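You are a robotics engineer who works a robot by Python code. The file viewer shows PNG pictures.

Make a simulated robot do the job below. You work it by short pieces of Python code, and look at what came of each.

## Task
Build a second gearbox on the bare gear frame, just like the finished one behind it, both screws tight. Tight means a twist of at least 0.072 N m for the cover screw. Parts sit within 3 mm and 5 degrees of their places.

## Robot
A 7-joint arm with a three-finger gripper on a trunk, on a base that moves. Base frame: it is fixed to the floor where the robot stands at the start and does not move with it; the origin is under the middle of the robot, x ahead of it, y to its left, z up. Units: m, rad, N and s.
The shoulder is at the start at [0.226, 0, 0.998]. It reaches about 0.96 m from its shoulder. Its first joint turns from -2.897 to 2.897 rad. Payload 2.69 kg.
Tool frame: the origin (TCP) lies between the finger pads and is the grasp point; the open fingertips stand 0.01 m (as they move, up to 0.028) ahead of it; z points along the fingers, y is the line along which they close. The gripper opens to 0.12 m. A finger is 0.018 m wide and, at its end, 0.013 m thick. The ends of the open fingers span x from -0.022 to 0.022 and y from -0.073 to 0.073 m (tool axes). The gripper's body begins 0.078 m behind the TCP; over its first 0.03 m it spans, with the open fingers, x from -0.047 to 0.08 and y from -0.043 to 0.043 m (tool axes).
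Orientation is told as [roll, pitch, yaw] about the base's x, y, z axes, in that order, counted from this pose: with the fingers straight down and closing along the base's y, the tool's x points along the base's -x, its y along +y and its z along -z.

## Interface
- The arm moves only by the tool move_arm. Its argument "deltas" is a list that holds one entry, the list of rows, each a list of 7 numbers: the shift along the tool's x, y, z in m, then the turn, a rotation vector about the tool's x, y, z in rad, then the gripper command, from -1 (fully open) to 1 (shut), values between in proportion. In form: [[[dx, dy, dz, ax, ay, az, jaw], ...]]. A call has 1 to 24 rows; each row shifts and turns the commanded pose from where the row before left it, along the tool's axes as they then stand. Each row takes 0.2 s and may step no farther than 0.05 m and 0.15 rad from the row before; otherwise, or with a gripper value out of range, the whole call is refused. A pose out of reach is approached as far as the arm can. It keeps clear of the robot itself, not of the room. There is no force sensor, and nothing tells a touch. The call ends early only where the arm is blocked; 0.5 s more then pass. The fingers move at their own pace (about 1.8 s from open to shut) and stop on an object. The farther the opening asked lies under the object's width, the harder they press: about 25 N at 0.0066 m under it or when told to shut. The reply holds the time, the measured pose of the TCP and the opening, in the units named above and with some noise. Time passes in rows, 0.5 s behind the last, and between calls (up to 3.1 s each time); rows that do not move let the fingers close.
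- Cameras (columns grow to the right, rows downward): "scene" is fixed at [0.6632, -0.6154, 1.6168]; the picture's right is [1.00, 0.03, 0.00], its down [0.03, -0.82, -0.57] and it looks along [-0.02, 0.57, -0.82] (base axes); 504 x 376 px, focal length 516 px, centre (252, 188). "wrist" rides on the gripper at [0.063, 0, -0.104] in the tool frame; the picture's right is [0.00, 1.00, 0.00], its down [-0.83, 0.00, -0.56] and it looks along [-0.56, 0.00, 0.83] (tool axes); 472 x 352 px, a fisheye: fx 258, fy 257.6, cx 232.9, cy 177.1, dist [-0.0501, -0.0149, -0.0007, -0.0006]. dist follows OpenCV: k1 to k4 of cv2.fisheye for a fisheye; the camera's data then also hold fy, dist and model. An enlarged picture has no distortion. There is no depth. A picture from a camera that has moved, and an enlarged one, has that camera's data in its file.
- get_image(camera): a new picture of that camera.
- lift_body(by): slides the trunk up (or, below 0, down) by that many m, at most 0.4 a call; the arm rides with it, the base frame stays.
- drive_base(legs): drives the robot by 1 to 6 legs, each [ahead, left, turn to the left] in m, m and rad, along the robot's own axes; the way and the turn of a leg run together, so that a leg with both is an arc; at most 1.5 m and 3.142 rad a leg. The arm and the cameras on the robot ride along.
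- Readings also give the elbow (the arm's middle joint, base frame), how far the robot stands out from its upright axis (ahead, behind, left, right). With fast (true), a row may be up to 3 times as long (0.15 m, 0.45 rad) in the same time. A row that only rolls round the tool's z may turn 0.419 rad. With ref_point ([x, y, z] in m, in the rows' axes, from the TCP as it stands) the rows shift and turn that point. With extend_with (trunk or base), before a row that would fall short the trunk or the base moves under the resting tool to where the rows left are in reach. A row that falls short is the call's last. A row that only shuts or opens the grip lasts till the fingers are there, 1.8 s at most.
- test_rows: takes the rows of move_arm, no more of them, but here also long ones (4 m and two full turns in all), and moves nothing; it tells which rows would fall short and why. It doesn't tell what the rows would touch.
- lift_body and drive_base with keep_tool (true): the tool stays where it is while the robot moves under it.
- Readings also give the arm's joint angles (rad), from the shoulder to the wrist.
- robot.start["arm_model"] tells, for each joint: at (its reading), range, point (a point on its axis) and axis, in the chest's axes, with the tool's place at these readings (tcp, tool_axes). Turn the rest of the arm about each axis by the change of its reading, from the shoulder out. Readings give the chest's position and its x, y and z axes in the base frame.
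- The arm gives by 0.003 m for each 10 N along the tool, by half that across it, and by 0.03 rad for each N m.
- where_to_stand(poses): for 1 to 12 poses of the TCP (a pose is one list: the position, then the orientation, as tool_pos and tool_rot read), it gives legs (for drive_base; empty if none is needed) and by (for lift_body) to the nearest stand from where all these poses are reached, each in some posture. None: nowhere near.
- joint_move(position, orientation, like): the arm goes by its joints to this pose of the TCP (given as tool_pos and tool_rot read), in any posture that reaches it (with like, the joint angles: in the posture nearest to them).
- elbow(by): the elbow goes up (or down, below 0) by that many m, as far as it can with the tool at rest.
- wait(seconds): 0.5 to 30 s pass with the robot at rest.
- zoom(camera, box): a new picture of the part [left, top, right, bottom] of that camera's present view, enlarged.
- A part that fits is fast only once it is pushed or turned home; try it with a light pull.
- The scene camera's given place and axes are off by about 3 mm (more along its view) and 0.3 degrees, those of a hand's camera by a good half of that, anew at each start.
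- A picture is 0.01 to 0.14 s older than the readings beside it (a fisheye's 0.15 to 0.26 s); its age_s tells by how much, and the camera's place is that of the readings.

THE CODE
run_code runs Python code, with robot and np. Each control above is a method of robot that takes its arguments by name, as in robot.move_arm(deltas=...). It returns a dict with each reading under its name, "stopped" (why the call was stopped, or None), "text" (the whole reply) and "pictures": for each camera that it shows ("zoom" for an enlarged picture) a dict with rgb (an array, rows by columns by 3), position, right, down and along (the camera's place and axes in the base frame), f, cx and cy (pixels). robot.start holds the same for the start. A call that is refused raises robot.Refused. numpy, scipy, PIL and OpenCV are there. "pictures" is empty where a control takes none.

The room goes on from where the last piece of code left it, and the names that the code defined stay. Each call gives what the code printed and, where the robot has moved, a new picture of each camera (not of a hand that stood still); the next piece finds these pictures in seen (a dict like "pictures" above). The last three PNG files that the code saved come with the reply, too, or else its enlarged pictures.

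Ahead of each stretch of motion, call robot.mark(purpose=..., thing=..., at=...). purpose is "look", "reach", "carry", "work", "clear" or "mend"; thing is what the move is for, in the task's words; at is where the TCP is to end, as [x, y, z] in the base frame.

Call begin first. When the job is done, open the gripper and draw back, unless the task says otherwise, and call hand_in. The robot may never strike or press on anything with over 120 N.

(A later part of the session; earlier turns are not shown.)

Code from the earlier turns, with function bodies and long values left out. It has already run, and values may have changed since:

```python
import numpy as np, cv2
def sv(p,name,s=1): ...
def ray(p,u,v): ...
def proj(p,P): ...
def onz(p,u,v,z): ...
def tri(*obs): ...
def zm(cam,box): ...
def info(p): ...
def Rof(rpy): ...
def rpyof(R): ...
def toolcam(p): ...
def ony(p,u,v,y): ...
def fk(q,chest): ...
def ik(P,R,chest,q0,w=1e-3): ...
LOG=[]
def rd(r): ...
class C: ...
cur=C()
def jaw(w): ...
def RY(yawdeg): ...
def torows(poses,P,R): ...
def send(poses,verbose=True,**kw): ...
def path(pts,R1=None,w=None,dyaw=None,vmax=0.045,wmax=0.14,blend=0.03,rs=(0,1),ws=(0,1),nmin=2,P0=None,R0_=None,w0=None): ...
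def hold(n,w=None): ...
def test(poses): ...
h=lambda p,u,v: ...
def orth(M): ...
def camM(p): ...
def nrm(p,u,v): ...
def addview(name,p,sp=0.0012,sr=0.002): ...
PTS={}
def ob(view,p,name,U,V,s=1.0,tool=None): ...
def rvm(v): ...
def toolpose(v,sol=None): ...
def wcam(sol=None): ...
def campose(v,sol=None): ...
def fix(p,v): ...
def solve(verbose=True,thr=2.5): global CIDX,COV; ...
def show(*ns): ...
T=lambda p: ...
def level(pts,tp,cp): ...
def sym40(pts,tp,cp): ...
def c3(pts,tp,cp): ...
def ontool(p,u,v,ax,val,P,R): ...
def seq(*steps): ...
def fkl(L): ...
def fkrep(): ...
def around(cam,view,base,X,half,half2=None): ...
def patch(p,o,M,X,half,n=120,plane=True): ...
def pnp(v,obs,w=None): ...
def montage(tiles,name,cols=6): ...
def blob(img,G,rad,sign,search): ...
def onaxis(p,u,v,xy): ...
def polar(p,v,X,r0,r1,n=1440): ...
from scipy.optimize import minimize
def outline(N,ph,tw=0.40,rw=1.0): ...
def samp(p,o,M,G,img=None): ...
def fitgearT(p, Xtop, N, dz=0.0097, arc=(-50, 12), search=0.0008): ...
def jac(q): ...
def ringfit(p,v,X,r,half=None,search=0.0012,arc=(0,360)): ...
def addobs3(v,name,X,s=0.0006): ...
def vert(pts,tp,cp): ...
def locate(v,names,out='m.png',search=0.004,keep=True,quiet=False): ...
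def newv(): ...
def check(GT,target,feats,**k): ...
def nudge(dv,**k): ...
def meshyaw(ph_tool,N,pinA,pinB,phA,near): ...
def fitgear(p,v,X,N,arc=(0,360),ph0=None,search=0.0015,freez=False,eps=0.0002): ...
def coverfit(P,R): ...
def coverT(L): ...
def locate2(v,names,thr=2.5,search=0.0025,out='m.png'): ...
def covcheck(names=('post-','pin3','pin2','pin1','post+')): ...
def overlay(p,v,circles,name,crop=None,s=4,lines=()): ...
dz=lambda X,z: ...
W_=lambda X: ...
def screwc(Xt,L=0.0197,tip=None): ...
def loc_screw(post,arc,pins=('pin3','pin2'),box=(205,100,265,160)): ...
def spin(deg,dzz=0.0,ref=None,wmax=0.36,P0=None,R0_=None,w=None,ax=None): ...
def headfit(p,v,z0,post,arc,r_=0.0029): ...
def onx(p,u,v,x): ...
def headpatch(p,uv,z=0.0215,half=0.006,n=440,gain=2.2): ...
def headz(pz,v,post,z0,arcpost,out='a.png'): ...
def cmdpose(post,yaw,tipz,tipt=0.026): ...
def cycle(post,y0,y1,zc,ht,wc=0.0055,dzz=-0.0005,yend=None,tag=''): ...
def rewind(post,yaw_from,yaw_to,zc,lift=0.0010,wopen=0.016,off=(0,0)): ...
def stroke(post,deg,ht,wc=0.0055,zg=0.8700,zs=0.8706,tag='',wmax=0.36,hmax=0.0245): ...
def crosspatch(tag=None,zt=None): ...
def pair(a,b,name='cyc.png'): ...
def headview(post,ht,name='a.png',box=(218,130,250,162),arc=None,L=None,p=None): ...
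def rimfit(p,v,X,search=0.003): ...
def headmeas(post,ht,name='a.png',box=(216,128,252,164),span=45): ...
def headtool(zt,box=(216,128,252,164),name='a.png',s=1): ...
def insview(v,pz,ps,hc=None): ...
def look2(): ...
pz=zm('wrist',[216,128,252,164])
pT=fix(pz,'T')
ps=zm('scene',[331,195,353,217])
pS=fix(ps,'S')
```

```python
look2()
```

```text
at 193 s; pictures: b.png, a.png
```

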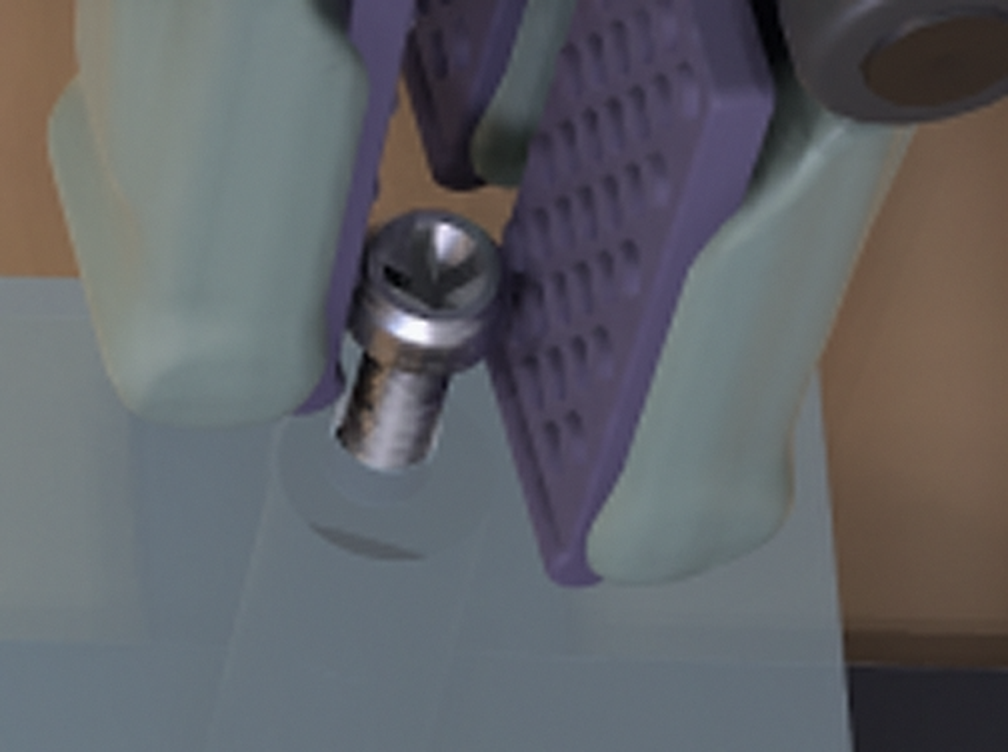

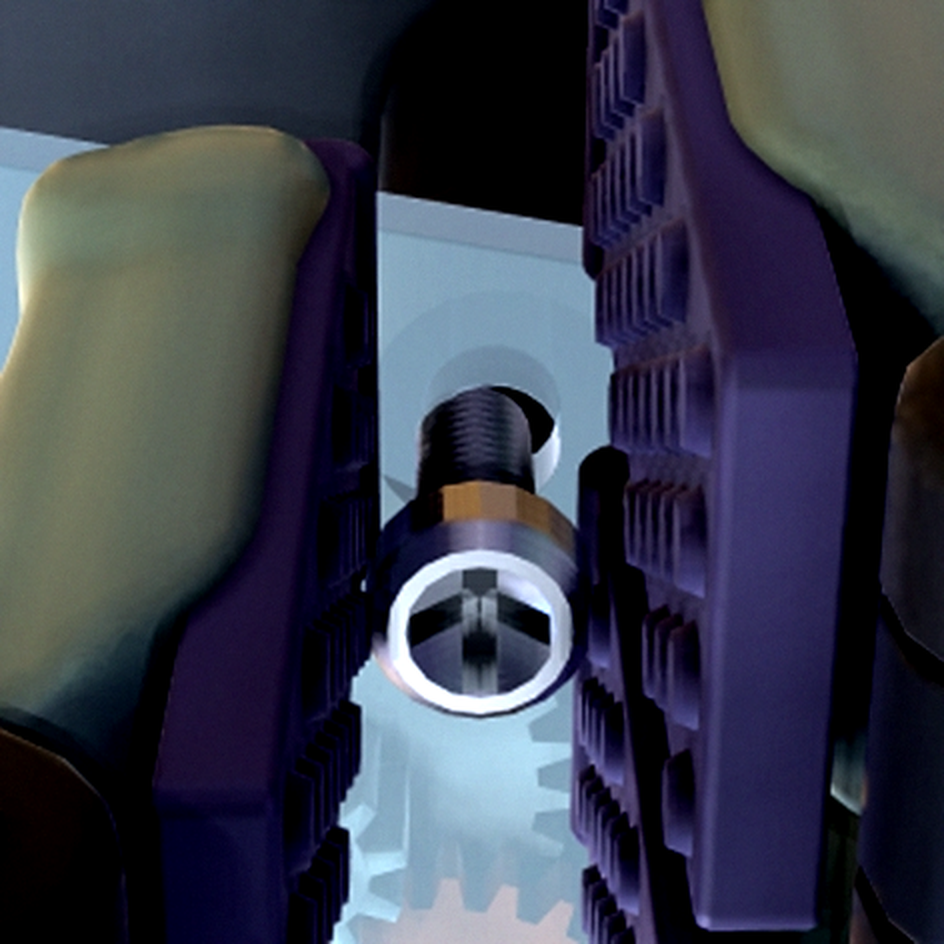

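```python
r=robot.wait(seconds=0.5); print(r['tool_pos'],r['joint angles']); look2()
```

```text
[0.7935, -0.114, 0.8756] [-1.038, 1.883, 1.454, 1.976, 1.236, 1.55, -2.697]
at 194 s; pictures: scene, wrist, b.png, a.png
```

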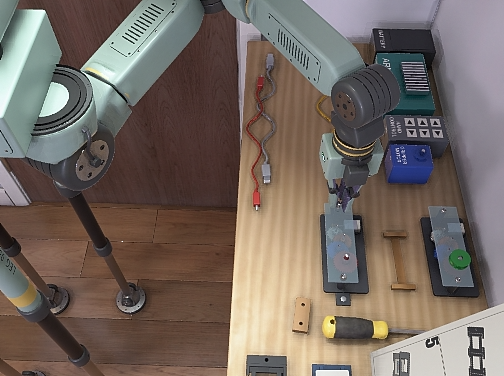

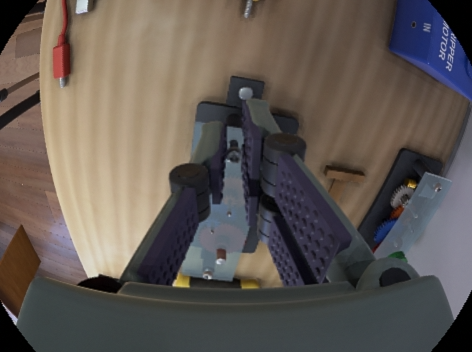

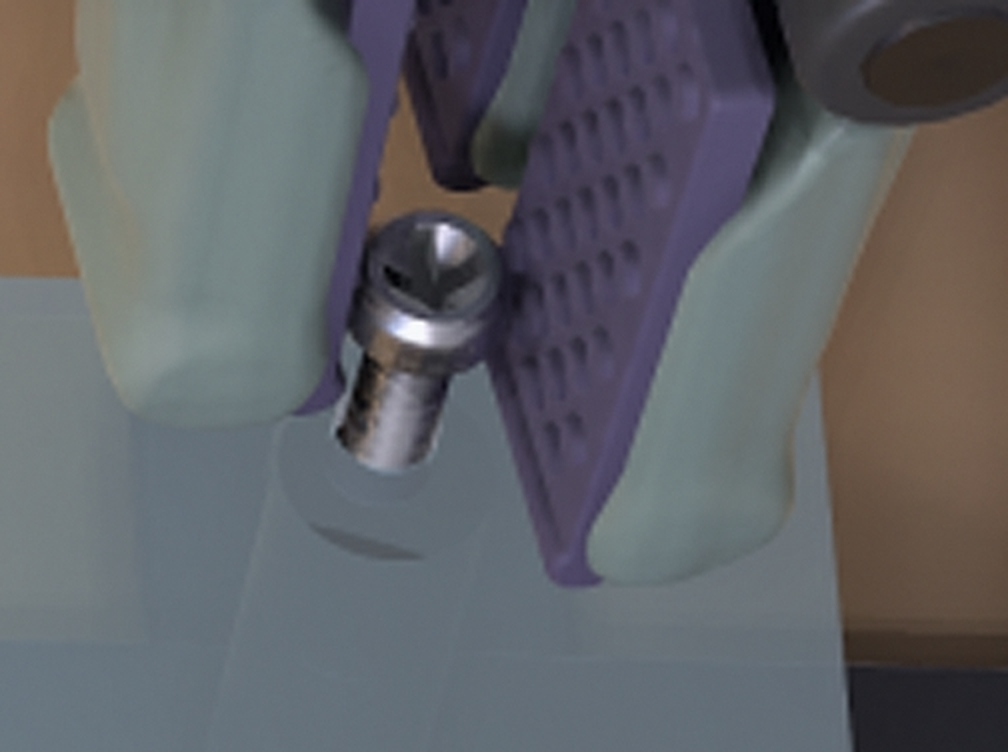

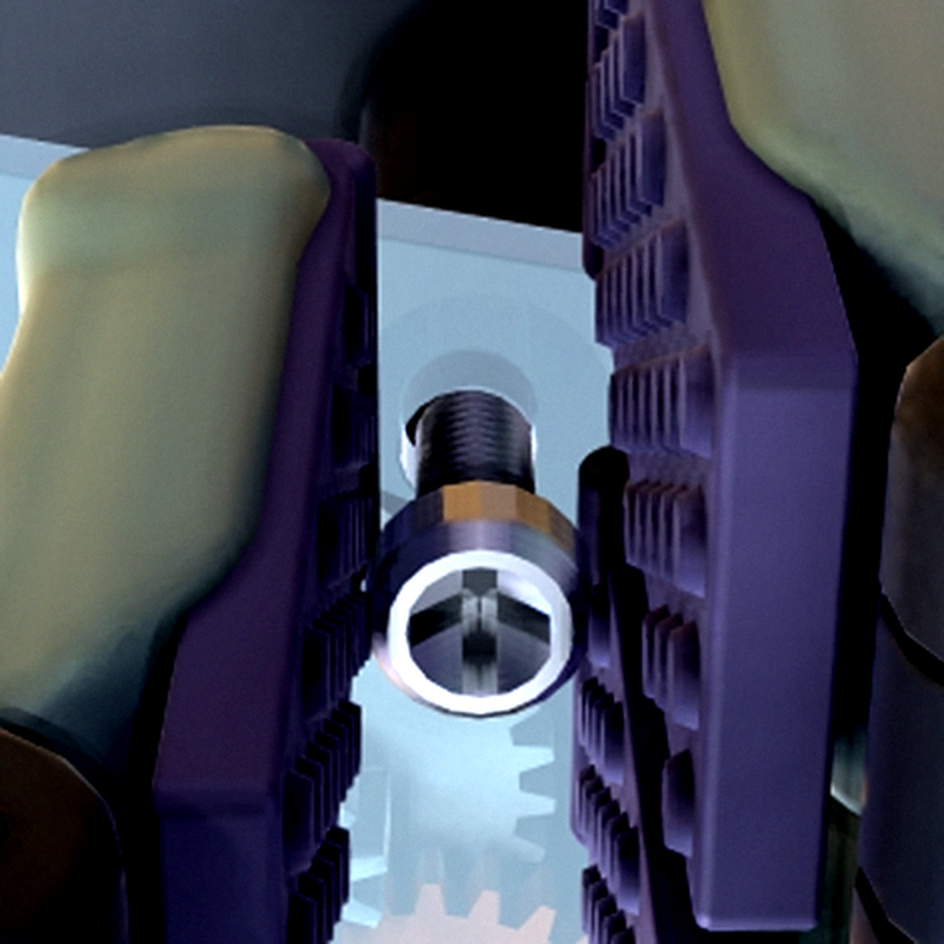

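```python
robot.mark(purpose='carry',thing='cover screw 2',at=[0.7937,-0.115,0.871])
r=send(seq(dict(pts=[cur.P+[-0.0001,0,-0.0050]],nmin=3),('hold',4))); fkrep(); look2()
```

```text
t 195.1 cmd [ 0.7971 -0.1145  0.8677] err mm [-3.8  1.4  3.8] rot err [-0.0064  0.0019  0.0023] open 0.0089 q [-1.04, 1.876, 1.463, 1.981, 1.243, 1.541, -2.697] elbow [0.557, 0.1601, 1.1071] chest [0.2554, -0.1178, 0.9922]
fk [ 0.7942 -0.1139  0.8706] fk-cmd [-2.9  0.6  2.9] [-0.0064  0.0022  0.0028]
at 195 s; pictures: scene, wrist, b.png, a.png
```

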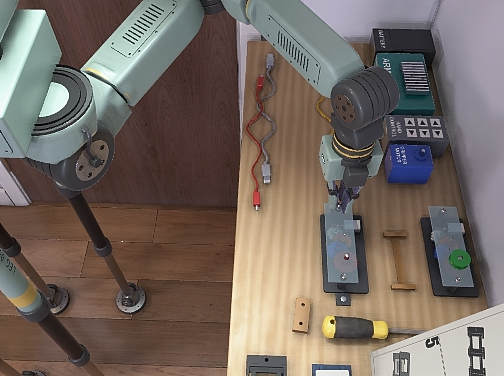

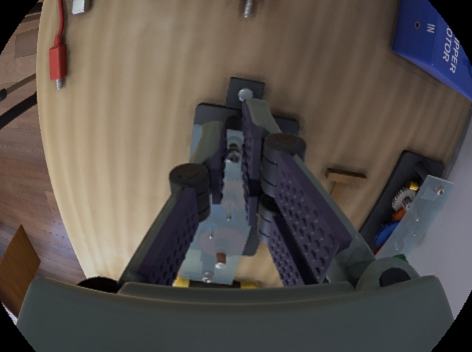

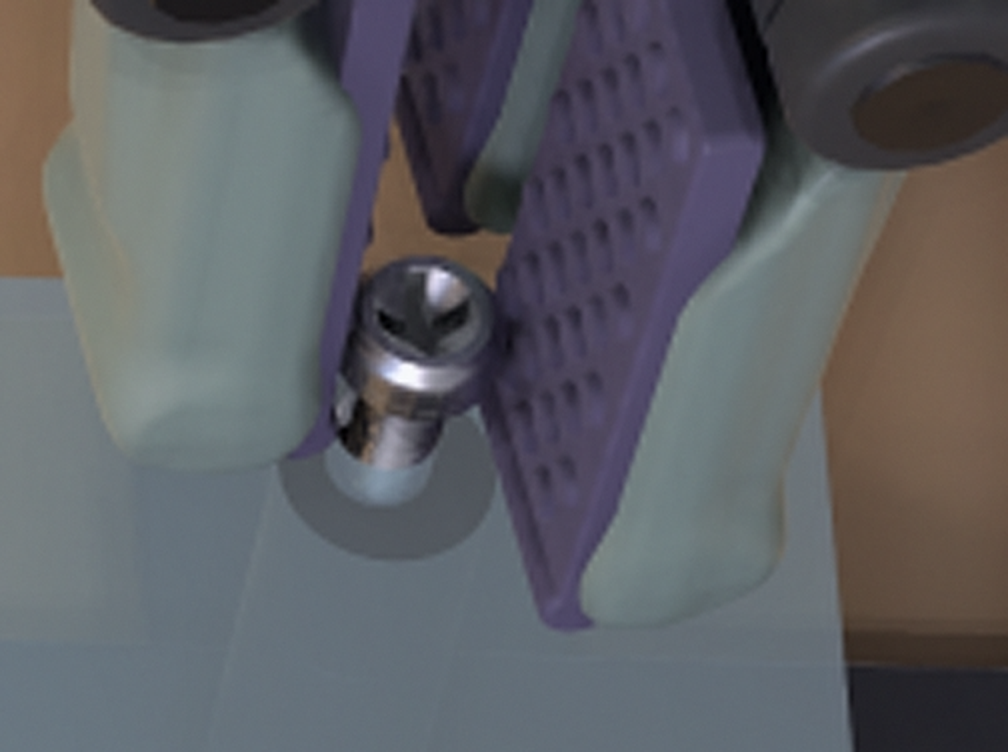

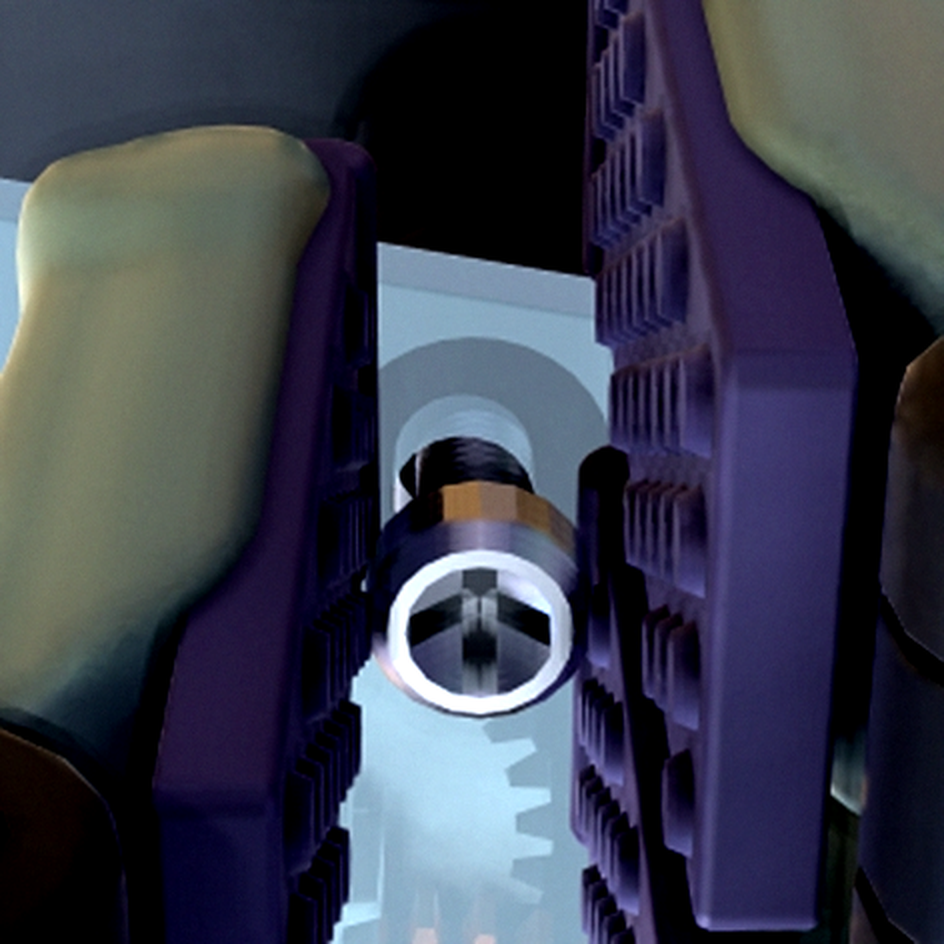

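```python
robot.mark(purpose='work',thing='cover screw 2',at=[0.7937,-0.115,0.874])
P1=cur.P+[-0.0002,0,0.0036]
r=send([(cur.P+[0,0,0.0008],cur.R,0.016),(cur.P+[0,0,0.002],cur.R,0.016),(P1,cur.R,0.016)]+[(P1,cur.R,0.016)]*3); fkrep(); look2()
z,ang,t=headmeas('post+',0.8524,'c.png')
```

```text
t 196.7 cmd [ 0.7969 -0.1145  0.8713] err mm [-3.4  0.4  2.5] rot err [0.0024 0.0035 0.0033] open 0.016 q [-1.037, 1.885, 1.459, 1.979, 1.239, 1.548, -2.698] elbow [0.5563, 0.1594, 1.109] chest [0.2554, -0.1176, 0.9922]
fk [ 0.794  -0.1138  0.8742] fk-cmd [-2.8  0.7  2.9] [0.0021 0.0014 0.0016]
yaw -79.9 head z 0.85189 lat 0.11 scores 0.17 0.68 cross 8.5 halfw 18.0 head in tool [-7.4 -0.1 21.8]
at 197 s; pictures: scene, wrist, b.png, a.png, c.png
```

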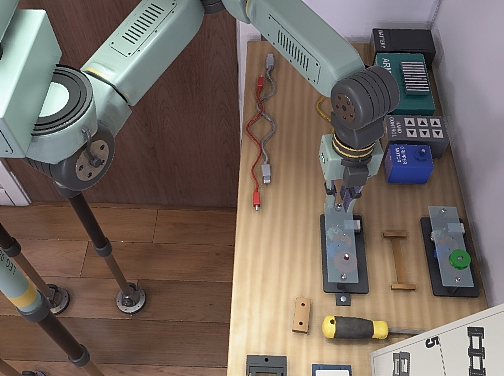

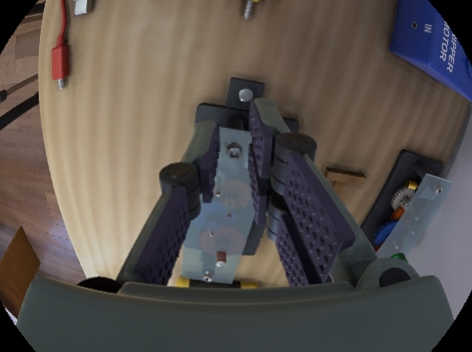

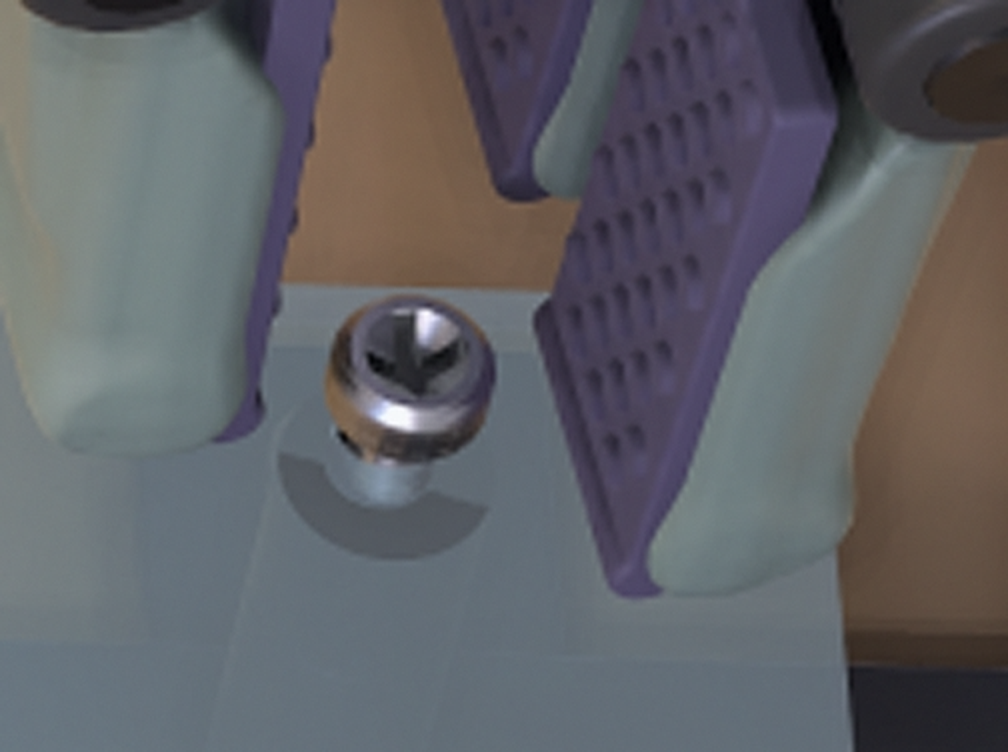

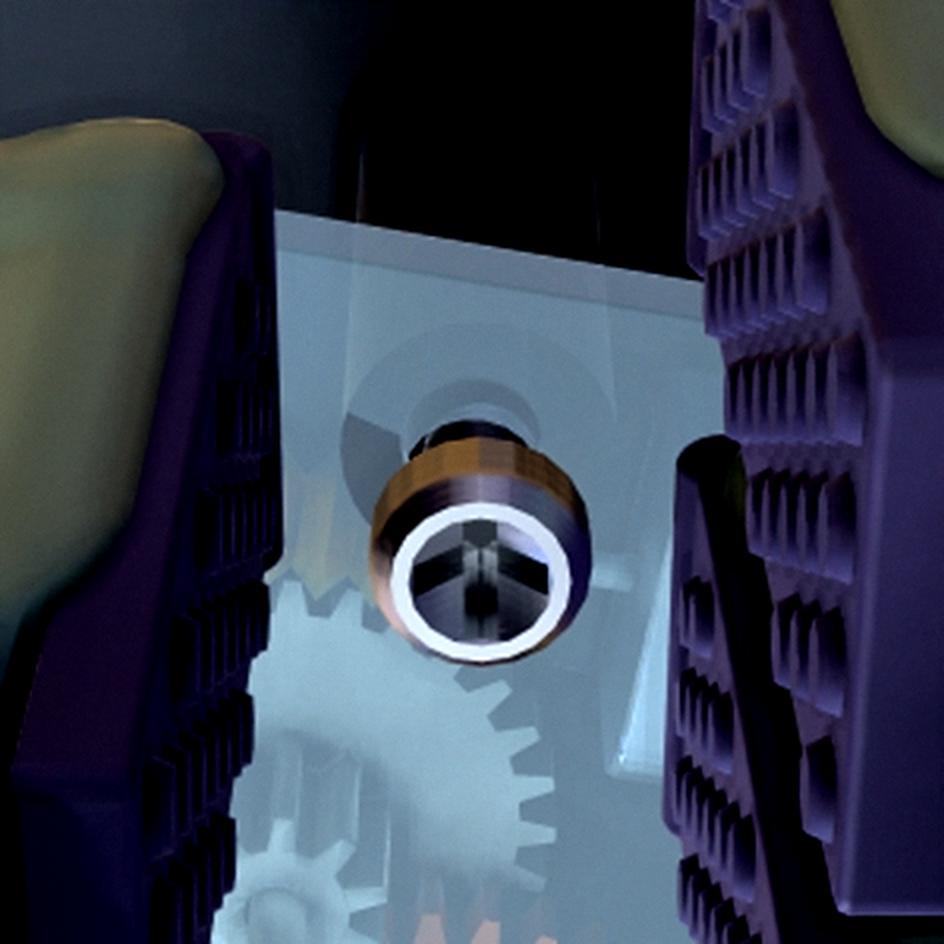

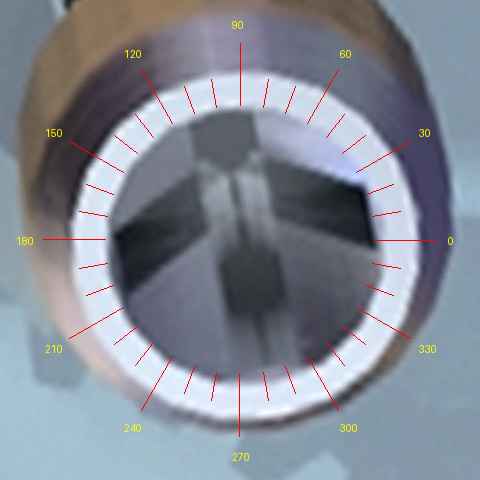

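```python
def scenez(post,box,U,V,s=2):
    ps=zm('scene',box); return onaxis(fix(ps,'S'),U/s,V/s,PTS[post][:2])
print(scenez('post+',[331,195,353,217],411,349))
r=send([(cur.P,cur.R,0.0055)]); assert 0.0075<r['opening']<0.0098
a=zm('wrist',[218,135,250,167])
C280=cur.P.copy()
s=spin(-320,0); n=len(s); s=[(P+np.array([-0.0007*(i+1)/n,-0.0004*(i+1)/n,-0.0010*min(1,(i+1)/2)-0.0006*(i+1)/n]),R,w) for i,(P,R,w) in enumerate(s)]
test(s)
r=send(s+[s[-1]]*2,fast=True); fkrep()
b=zm('wrist',[218,135,250,167]); pair(a,b)
z,ang,t=headmeas('post+',0.8517,'c.png')
```

```text
(np.float64(0.8526243002522712), np.float64(0.00011706478061487973))
t 197.4 cmd [ 0.7969 -0.1145  0.8713] err mm [-3.3  0.4  2.5] rot err [0.0024 0.0035 0.0033] open 0.0092 q [-1.037, 1.885, 1.459, 1.979, 1.239, 1.548, -2.698] elbow [0.5563, 0.1594, 1.109] chest [0.2554, -0.1176, 0.9922]
18 every row is in reach
t 201.5 cmd [ 0.792  -0.1171  0.8697] err mm [-2.3  1.6  4.2] rot err [-0.0011  0.0049 -0.0079] open 0.0085 q [-0.995, 1.656, 1.316, 1.993, 1.381, 1.772, 2.824] elbow [0.5776, 0.166, 1.0316] chest [0.2556, -0.1174, 0.9925]
fk [ 0.7893 -0.116   0.873 ] fk-cmd [-2.7  1.1  3.3] [ 0.0024  0.0068 -0.0078]
yaw -40.4 head z 0.85112 lat 0.05 scores 0.31 0.83 cross 50.5 halfw 17.5 head in tool [-7.  -0.1 21.3]
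at 202 s; pictures: scene, wrist, cyc.png, c.png
```

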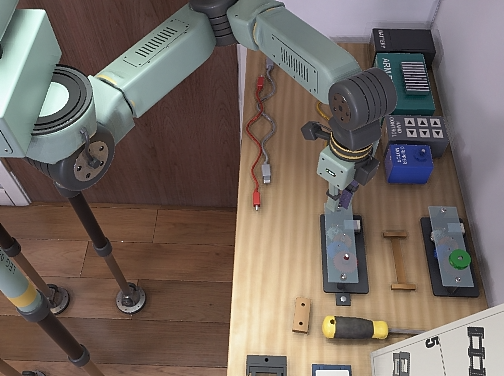

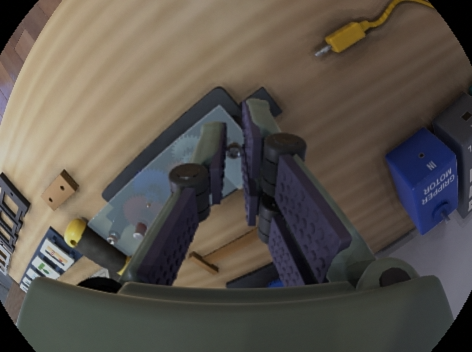

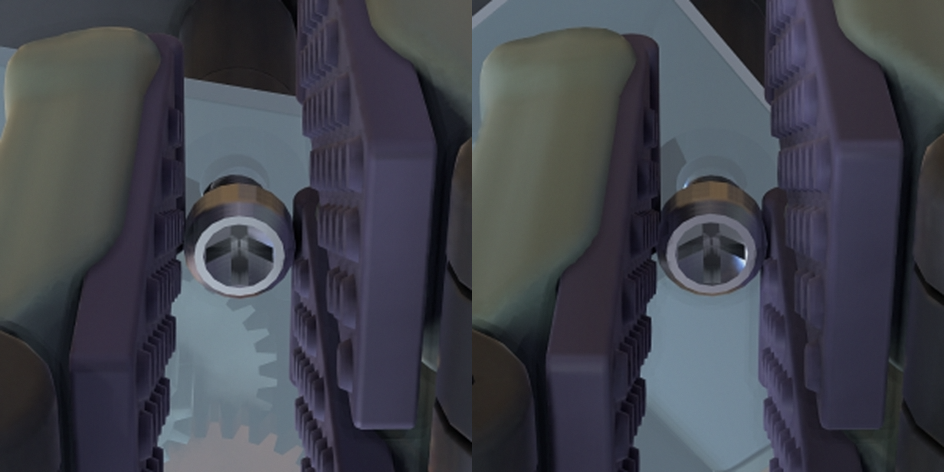

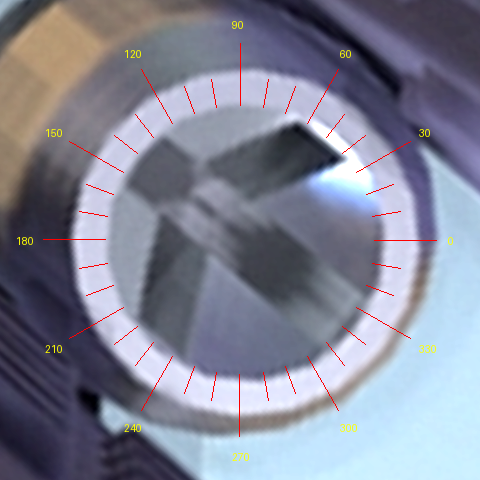

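```python
def rewind2(zc,deg=320,lift=0.0015,wopen=0.016,hold=2):
    P1=np.r_[C280[:2],zc]; R1=RY(280)
    s=[(cur.P+[0,0,lift*0.5],cur.R,wopen),(cur.P+[0,0,lift],cur.R,wopen)]
    sp=spin(deg,0,P0=s[-1][0],R0_=cur.R,w=wopen)
    dP=P1+[0,0,0.0008]-sp[-1][0]; n=len(sp)
    sp=[(P+dP*(i+1)/n,R,w) for i,(P,R,w) in enumerate(sp)]
    return s+sp+[(P1,R1,wopen)]*hold
def shead(post,ht,box=[331,195,353,217],name=None):
    ps=zm('scene',box); hc,sh=rimfit(ps,'S',np.r_[PTS[post][:2],ht],0.0012); uv=proj(fix(ps,'S'),hc); z,lat=onaxis(fix(ps,'S'),*uv,PTS[post][:2])
    print('scene head z',round(z,5),'lat',round(lat*1e3,2),round(sh,2),'uv',np.round(uv,1))
    if name: sv(ps,name,2)
    return z
r=send(rewind2(0.8705,hold=3),fast=True); fkrep()
shead('post+',0.8518,name='b.png')
z,ang,t=headmeas('post+',0.8517,'c.png',span=70)
```

```text
t 206.5 cmd [ 0.7969 -0.1145  0.8705] err mm [-4.5  0.2  3.3] rot err [ 0.0015 -0.0028  0.0013] open 0.0164 q [-1.04, 1.899, 1.47, 1.984, 1.232, 1.529, -2.697] elbow [0.5591, 0.1562, 1.1116] chest [0.2564, -0.1168, 0.9949]
fk [ 0.7945 -0.1135  0.8755] fk-cmd [-2.4  1.   5. ] [ 0.0012 -0.0009  0.0026]
scene head z 0.85203 lat 0.14 0.63 uv [207.1 178. ]
yaw -79.9 head z 0.85044 lat 0.64 scores 0.16 0.57 cross 49.5 halfw 13.5 head in tool [-8.3 -1.3 23.8]
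at 207 s; pictures: scene, wrist, b.png, c.png
```

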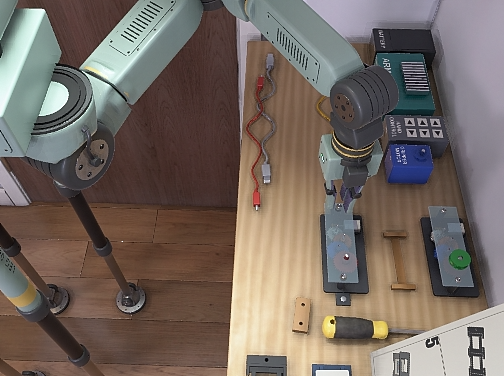

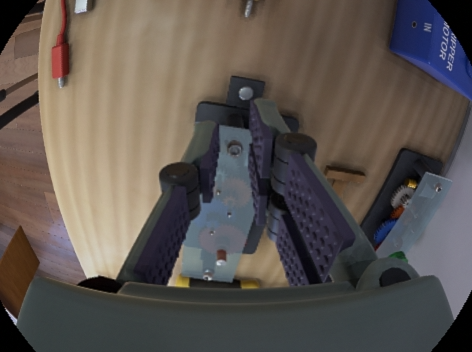

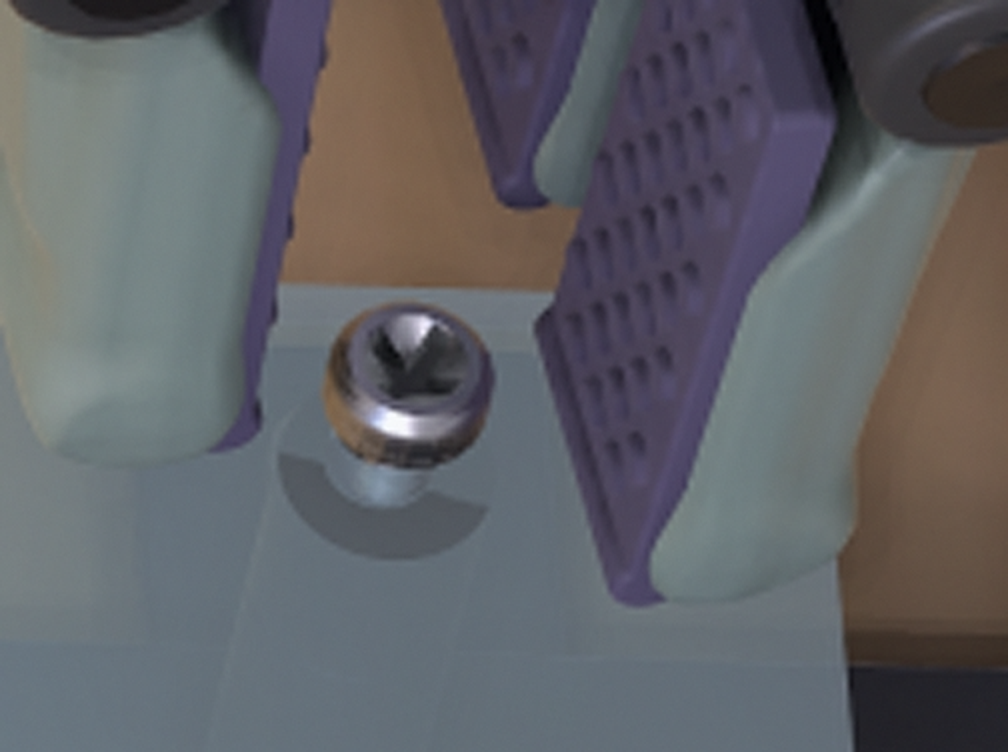

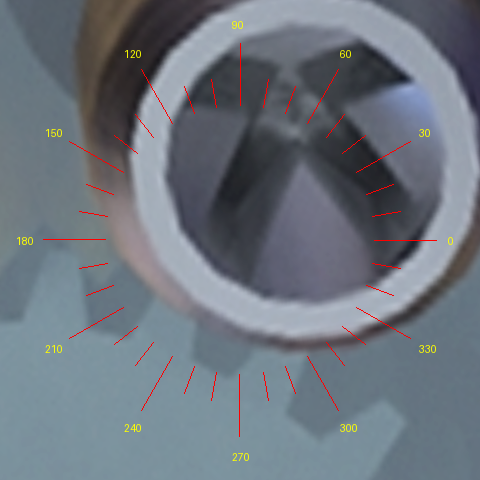

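```python
def rimfit(p,v,X,search=0.003):
    o,M=campose(v); X=np.array(X,float); img=cv2.GaussianBlur(p['rgb'].astype(np.float32),(0,0),1.0)
    a=np.radians(np.arange(0,360,4)); E=np.c_[np.cos(a),np.sin(a),0*a]
    def score(x):
        c=X+[x[0],x[1],0]; S=lambda r:samp(p,o,M,c+E*r,img)
        i0,i1,o0,o1=S(0.00260),S(0.00303),S(0.00333),S(0.00378); nr=lambda q:np.linalg.norm(q,axis=1)
        return -np.mean(np.tanh(nr(i0-i1)/25)+np.tanh(nr(o0-o1)/25)-2*np.tanh(nr(i1-o0)/25))
    g=np.arange(-search,search+1e-9,0.0001); b=min((score([i,j]),i,j) for i in g for j in g)
    s=minimize(lambda y:score(y*1e-4),np.array(b[1:])*1e4,method='Nelder-Mead',options=dict(initial_simplex=np.vstack([np.array(b[1:])*1e4,np.array(b[1:])*1e4+np.eye(2)*0.6])))
    return X+[*s.x*1e-4,0],-s.fun
def stroke2(zt,deg=-320,wc=0.0055,tag='',dzz=-0.0006):
    hc,pz=headtool(zt,name=None)
    if not(-0.0088<hc[0]<-0.0048 and abs(hc[1])<0.0025): print('check'); sv(pz,'chk.png',2); return False
    r=send([(cur.P,cur.R,wc)],verbose=False); print('open',r['opening'])
    if not 0.0072<r['opening']<0.0098: return False
    a=zm('wrist',[218,135,250,167])
    s=spin(deg,0); n=len(s); f=deg/-320; s=[(P+np.array([-0.0007*f,-0.0004*f,dzz])*(i+1)/n,R,w) for i,(P,R,w) in enumerate(s)]
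    r=send(s+[s[-1]],fast=True); b=zm('wrist',[218,135,250,167]); pair(a,b,f'cyc{tag}.png'); return not r['stopped']
robot.mark(purpose='work',thing='cover screw 2',at=[0.7937,-0.115,0.873])
ok=stroke2(0.0217,tag='1')
if ok:
    r=send(rewind2(0.8697),fast=True); shead('post+',0.8513,name='b.png'); ok=stroke2(0.0217,tag='2')
```

```text
head in tool [-5.94  0.24 21.7 ] 1.74
open 0.0094
t 211.3 cmd [ 0.792  -0.1171  0.8699] err mm [-2.4  0.9  4.3] rot err [-0.0056  0.0073 -0.0039] open 0.0087 q [-0.998, 1.667, 1.318, 1.99, 1.37, 1.761, 2.824] elbow [0.5725, 0.1669, 1.0336] chest [0.2548, -0.1167, 0.9918]
t 216.0 cmd [ 0.7969 -0.1145  0.8697] err mm [-2.   2.3  6. ] rot err [-0.0013  0.0018  0.0023] open 0.0162 q [-1.044, 1.955, 1.504, 1.974, 1.19, 1.482, -2.669] elbow [0.5534, 0.1519, 1.1297] chest [0.2551, -0.1171, 0.9938]
scene head z 0.85127 lat 0.24 0.94 uv [207.  181.9]
head in tool [-6.33 -1.89 21.7 ] 1.83
open 0.0085
t 220.6 cmd [ 0.792  -0.1171  0.8691] err mm [-2.2  0.1  5.2] rot err [-0.0062 -0.0027 -0.0049] open 0.0085 q [-1.007, 1.693, 1.33, 1.991, 1.354, 1.731, 2.831] elbow [0.5744, 0.1657, 1.0423] chest [0.2558, -0.1166, 0.9906]
at 221 s; pictures: scene, wrist, cyc1.png, b.png, cyc2.png
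```

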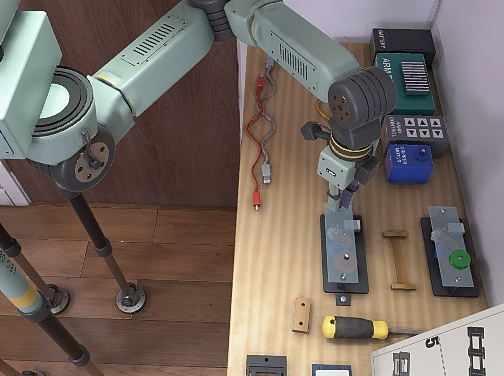

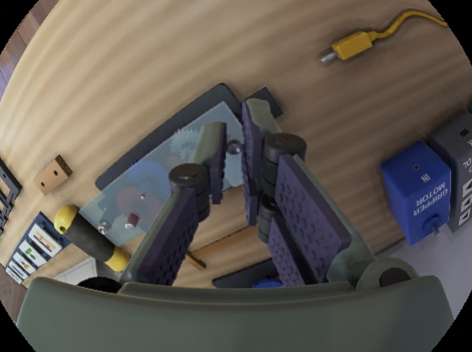

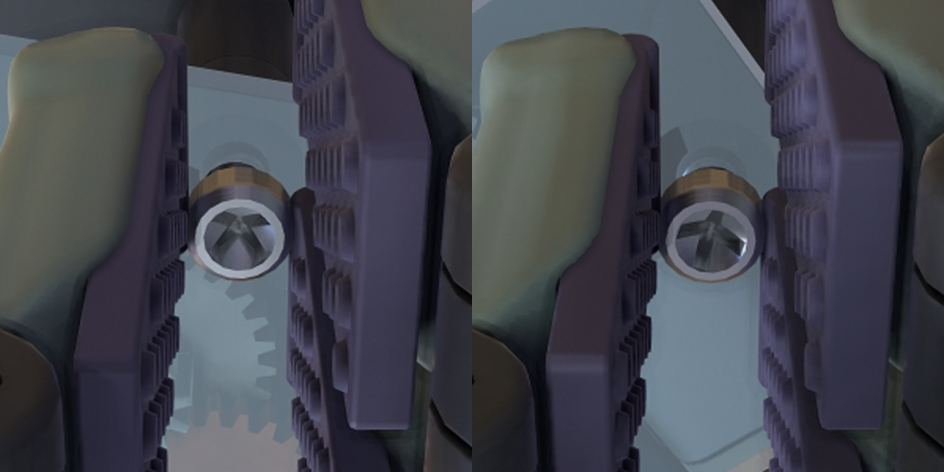

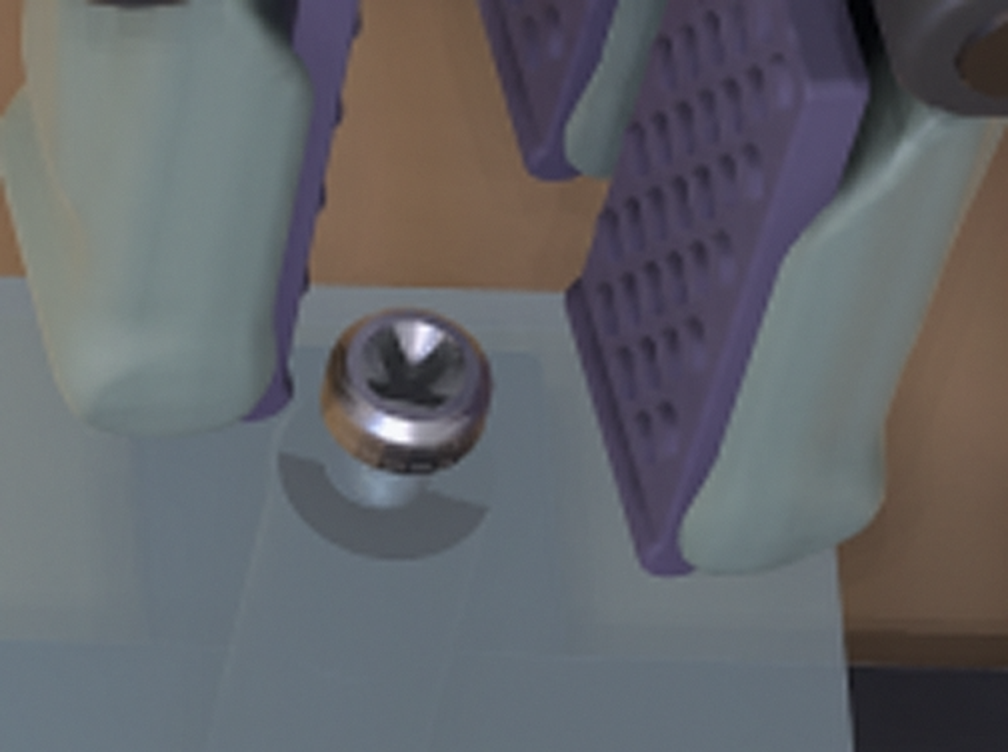

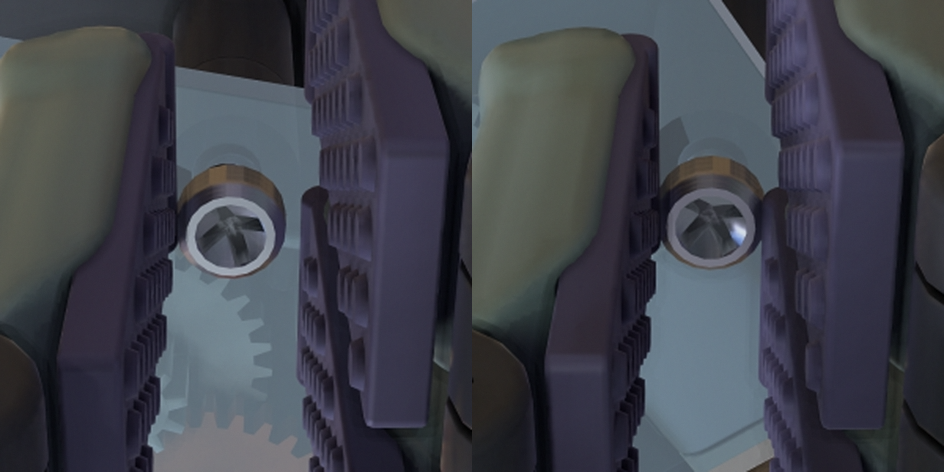

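```python
def zest(): L=LOG[-1]; return 0.6*L['tool_pos'][2]+0.4*fkl(L)[0][2]
def settle(ht,zwant,gain=0.8):
    z=zest(); hc,pz=headtool(z-ht,name=None); e=cur.R@np.array([hc[0]+0.0068,hc[1]+0.0001,0])+[0,0,zwant-z]
    print('z',round(z,4),'want',round(zwant,4),'fix mm',(e*1e3).round(1))
    if np.abs(e).max()>0.0012:
        P1=cur.P+np.clip(e*gain,-0.003,0.003); send([(P1,cur.R,cur.w)]*3,verbose=False); z=zest(); print('z now',round(z,4))
    return z
r=send(rewind2(0.8688,hold=3),fast=True); HT2=shead('post+',0.8506,name='b.png')-0.0002
z=settle(HT2,max(HT2+0.0218,0.8716))
if z-HT2<0.0235: ok=stroke2(z-HT2,tag='1')
```

```text
t 225.5 cmd [ 0.7969 -0.1145  0.8688] err mm [-3.   2.2  5.8] rot err [0.001  0.0002 0.0023] open 0.0166 q [-1.044, 1.944, 1.501, 1.979, 1.203, 1.485, -2.676] elbow [0.5512, 0.1541, 1.1255] chest [0.2554, -0.1175, 0.9932]
scene head z 0.85053 lat 0.21 0.98 uv [205.9 185.5]
head in tool [-8.56 -1.54 23.8 ] 1.23
z 0.8741 want 0.8721 fix mm [-1.1 -2.  -2. ]
z now 0.8725
head in tool [-7.17 -0.62 22.16] 1.39
open 0.0089
t 231.0 cmd [ 0.7911 -0.1187  0.8666] err mm [-3.3  2.8  5.3] rot err [ 0.0004  0.0036 -0.0019] open 0.0089 q [-1.004, 1.686, 1.344, 1.997, 1.367, 1.73, 2.824] elbow [0.5741, 0.1697, 1.0461] chest [0.2552, -0.1169, 0.9943]
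at 231 s; pictures: scene, wrist, b.png, cyc1.png
```

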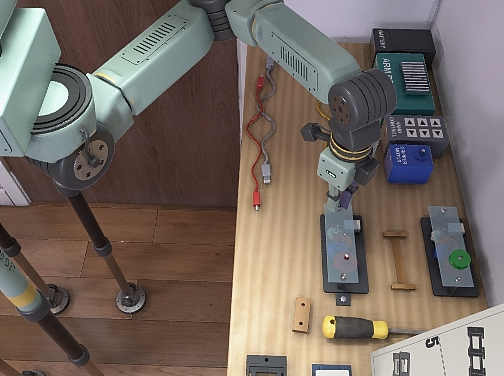

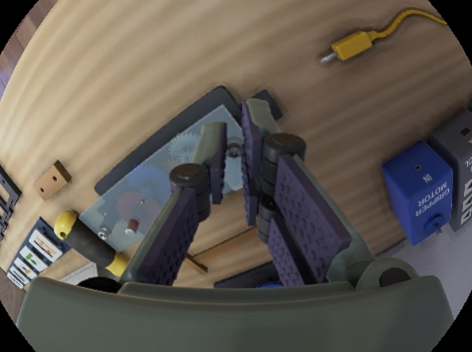

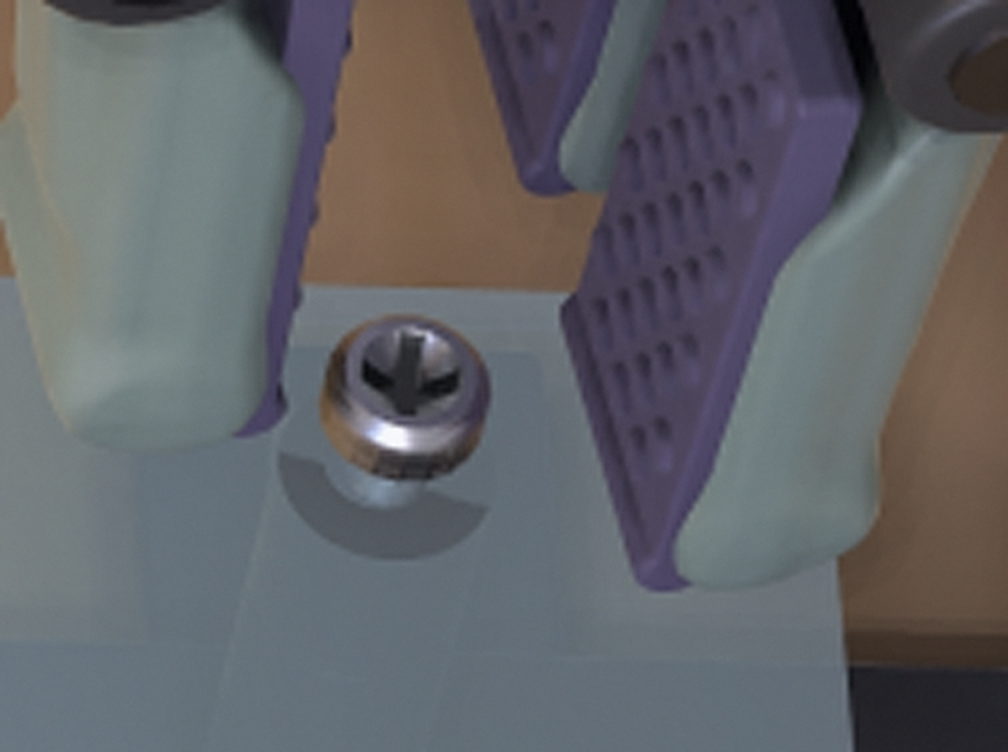

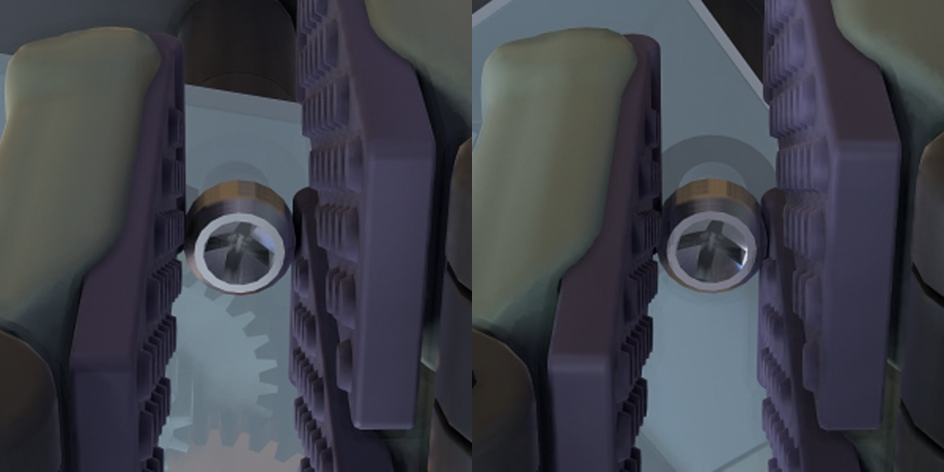

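```python
C280=np.array([0.7958,-0.1163,0])
r=send(rewind2(0.8662,hold=3,lift=0.002),fast=True); HT2=shead('post+',0.8499,name='b.png')-0.0002
z=settle(HT2,max(HT2+0.0218,0.8714))
if z-HT2<0.0235: ok=stroke2(z-HT2,tag='1',dzz=0)
```

```text
t 235.9 cmd [ 0.7958 -0.1163  0.8662] err mm [-2.5  0.6  6.2] rot err [-0.0005 -0.0031  0.0013] open 0.0155 q [-1.038, 1.929, 1.496, 1.983, 1.216, 1.494, -2.688] elbow [0.5547, 0.157, 1.1221] chest [0.2549, -0.1169, 0.9945]
scene head z 0.84978 lat 0.24 0.98 uv [205.2 189.3]
head in tool [-6.04 -0.63 23.02] 1.36
z 0.8726 want 0.8714 fix mm [-0.7  0.7 -1.2]
head in tool [-6.04 -0.63 23.02] 1.34
open 0.0088
t 240.8 cmd [ 0.7909 -0.1189  0.8662] err mm [-1.8  1.9  6.9] rot err [-0.0073  0.0022 -0.0059] open 0.0088 q [-1.007, 1.688, 1.339, 1.995, 1.361, 1.728, 2.829] elbow [0.5739, 0.1666, 1.0408] chest [0.2545, -0.1167, 0.9917]
at 241 s; pictures: scene, wrist, b.png, cyc1.png
```

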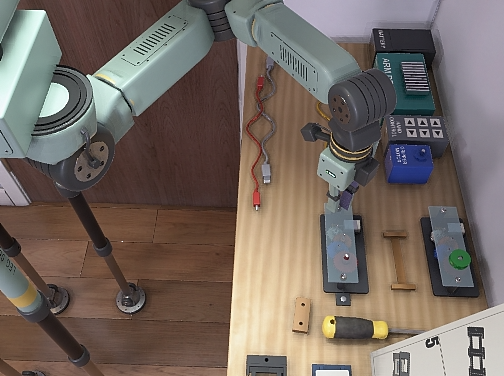

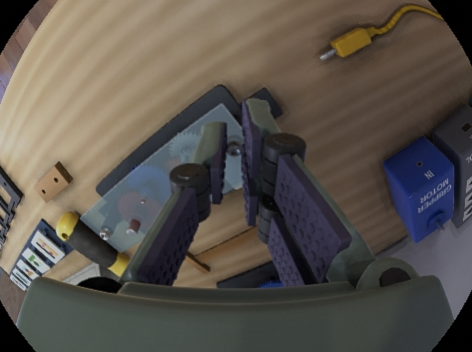

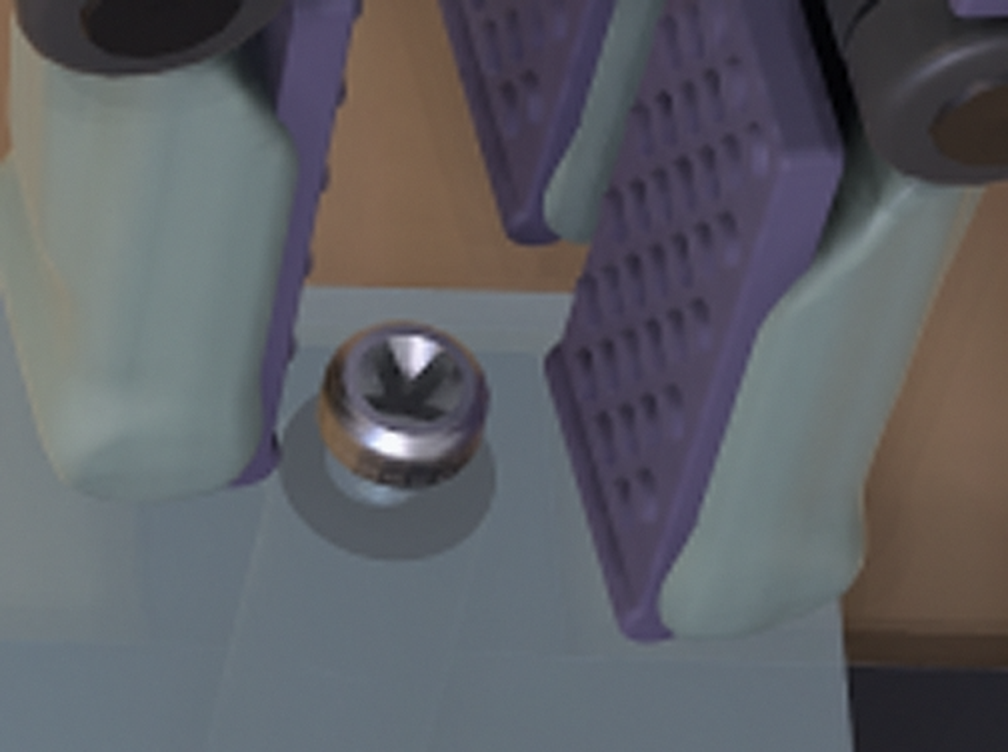

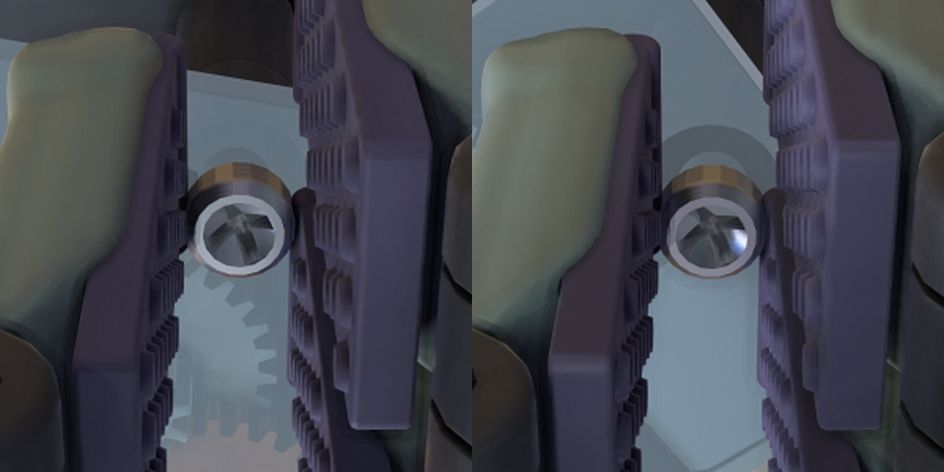

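```python
C280=np.array([0.7955,-0.1158,0])
r=send(rewind2(0.8657,hold=3,lift=0.002),fast=True); HT2=shead('post+',0.8491,name='b.png')-0.0002
z=settle(HT2,0.8720)
if z-HT2<0.0245: ok=stroke2(z-HT2,tag='1',dzz=0)
```

```text
t 245.8 cmd [ 0.7955 -0.1158  0.8657] err mm [-0.9  1.9  5.9] rot err [-0.0012  0.0008  0.0033] open 0.0161 q [-1.044, 1.92, 1.489, 1.983, 1.218, 1.503, -2.684] elbow [0.5557, 0.1564, 1.1173] chest [0.2547, -0.1176, 0.9941]
scene head z 0.84915 lat 0.2 0.93 uv [204.  192.2]
head in tool [-7.61 -0.63 23.13] 1.45
z 0.8721 want 0.872 fix mm [-0.4 -0.9 -0.1]
head in tool [-7.61 -0.63 23.13] 1.45
open 0.0088
t 250.7 cmd [ 0.7906 -0.1184  0.8657] err mm [-0.8  1.7  5.8] rot err [-0.0027 -0.0016 -0.0049] open 0.0088 q [-1.007, 1.682, 1.342, 1.998, 1.37, 1.728, 2.826] elbow [0.5735, 0.168, 1.0437] chest [0.2549, -0.1167, 0.9942]
at 251 s; pictures: scene, wrist, b.png, cyc1.png
```

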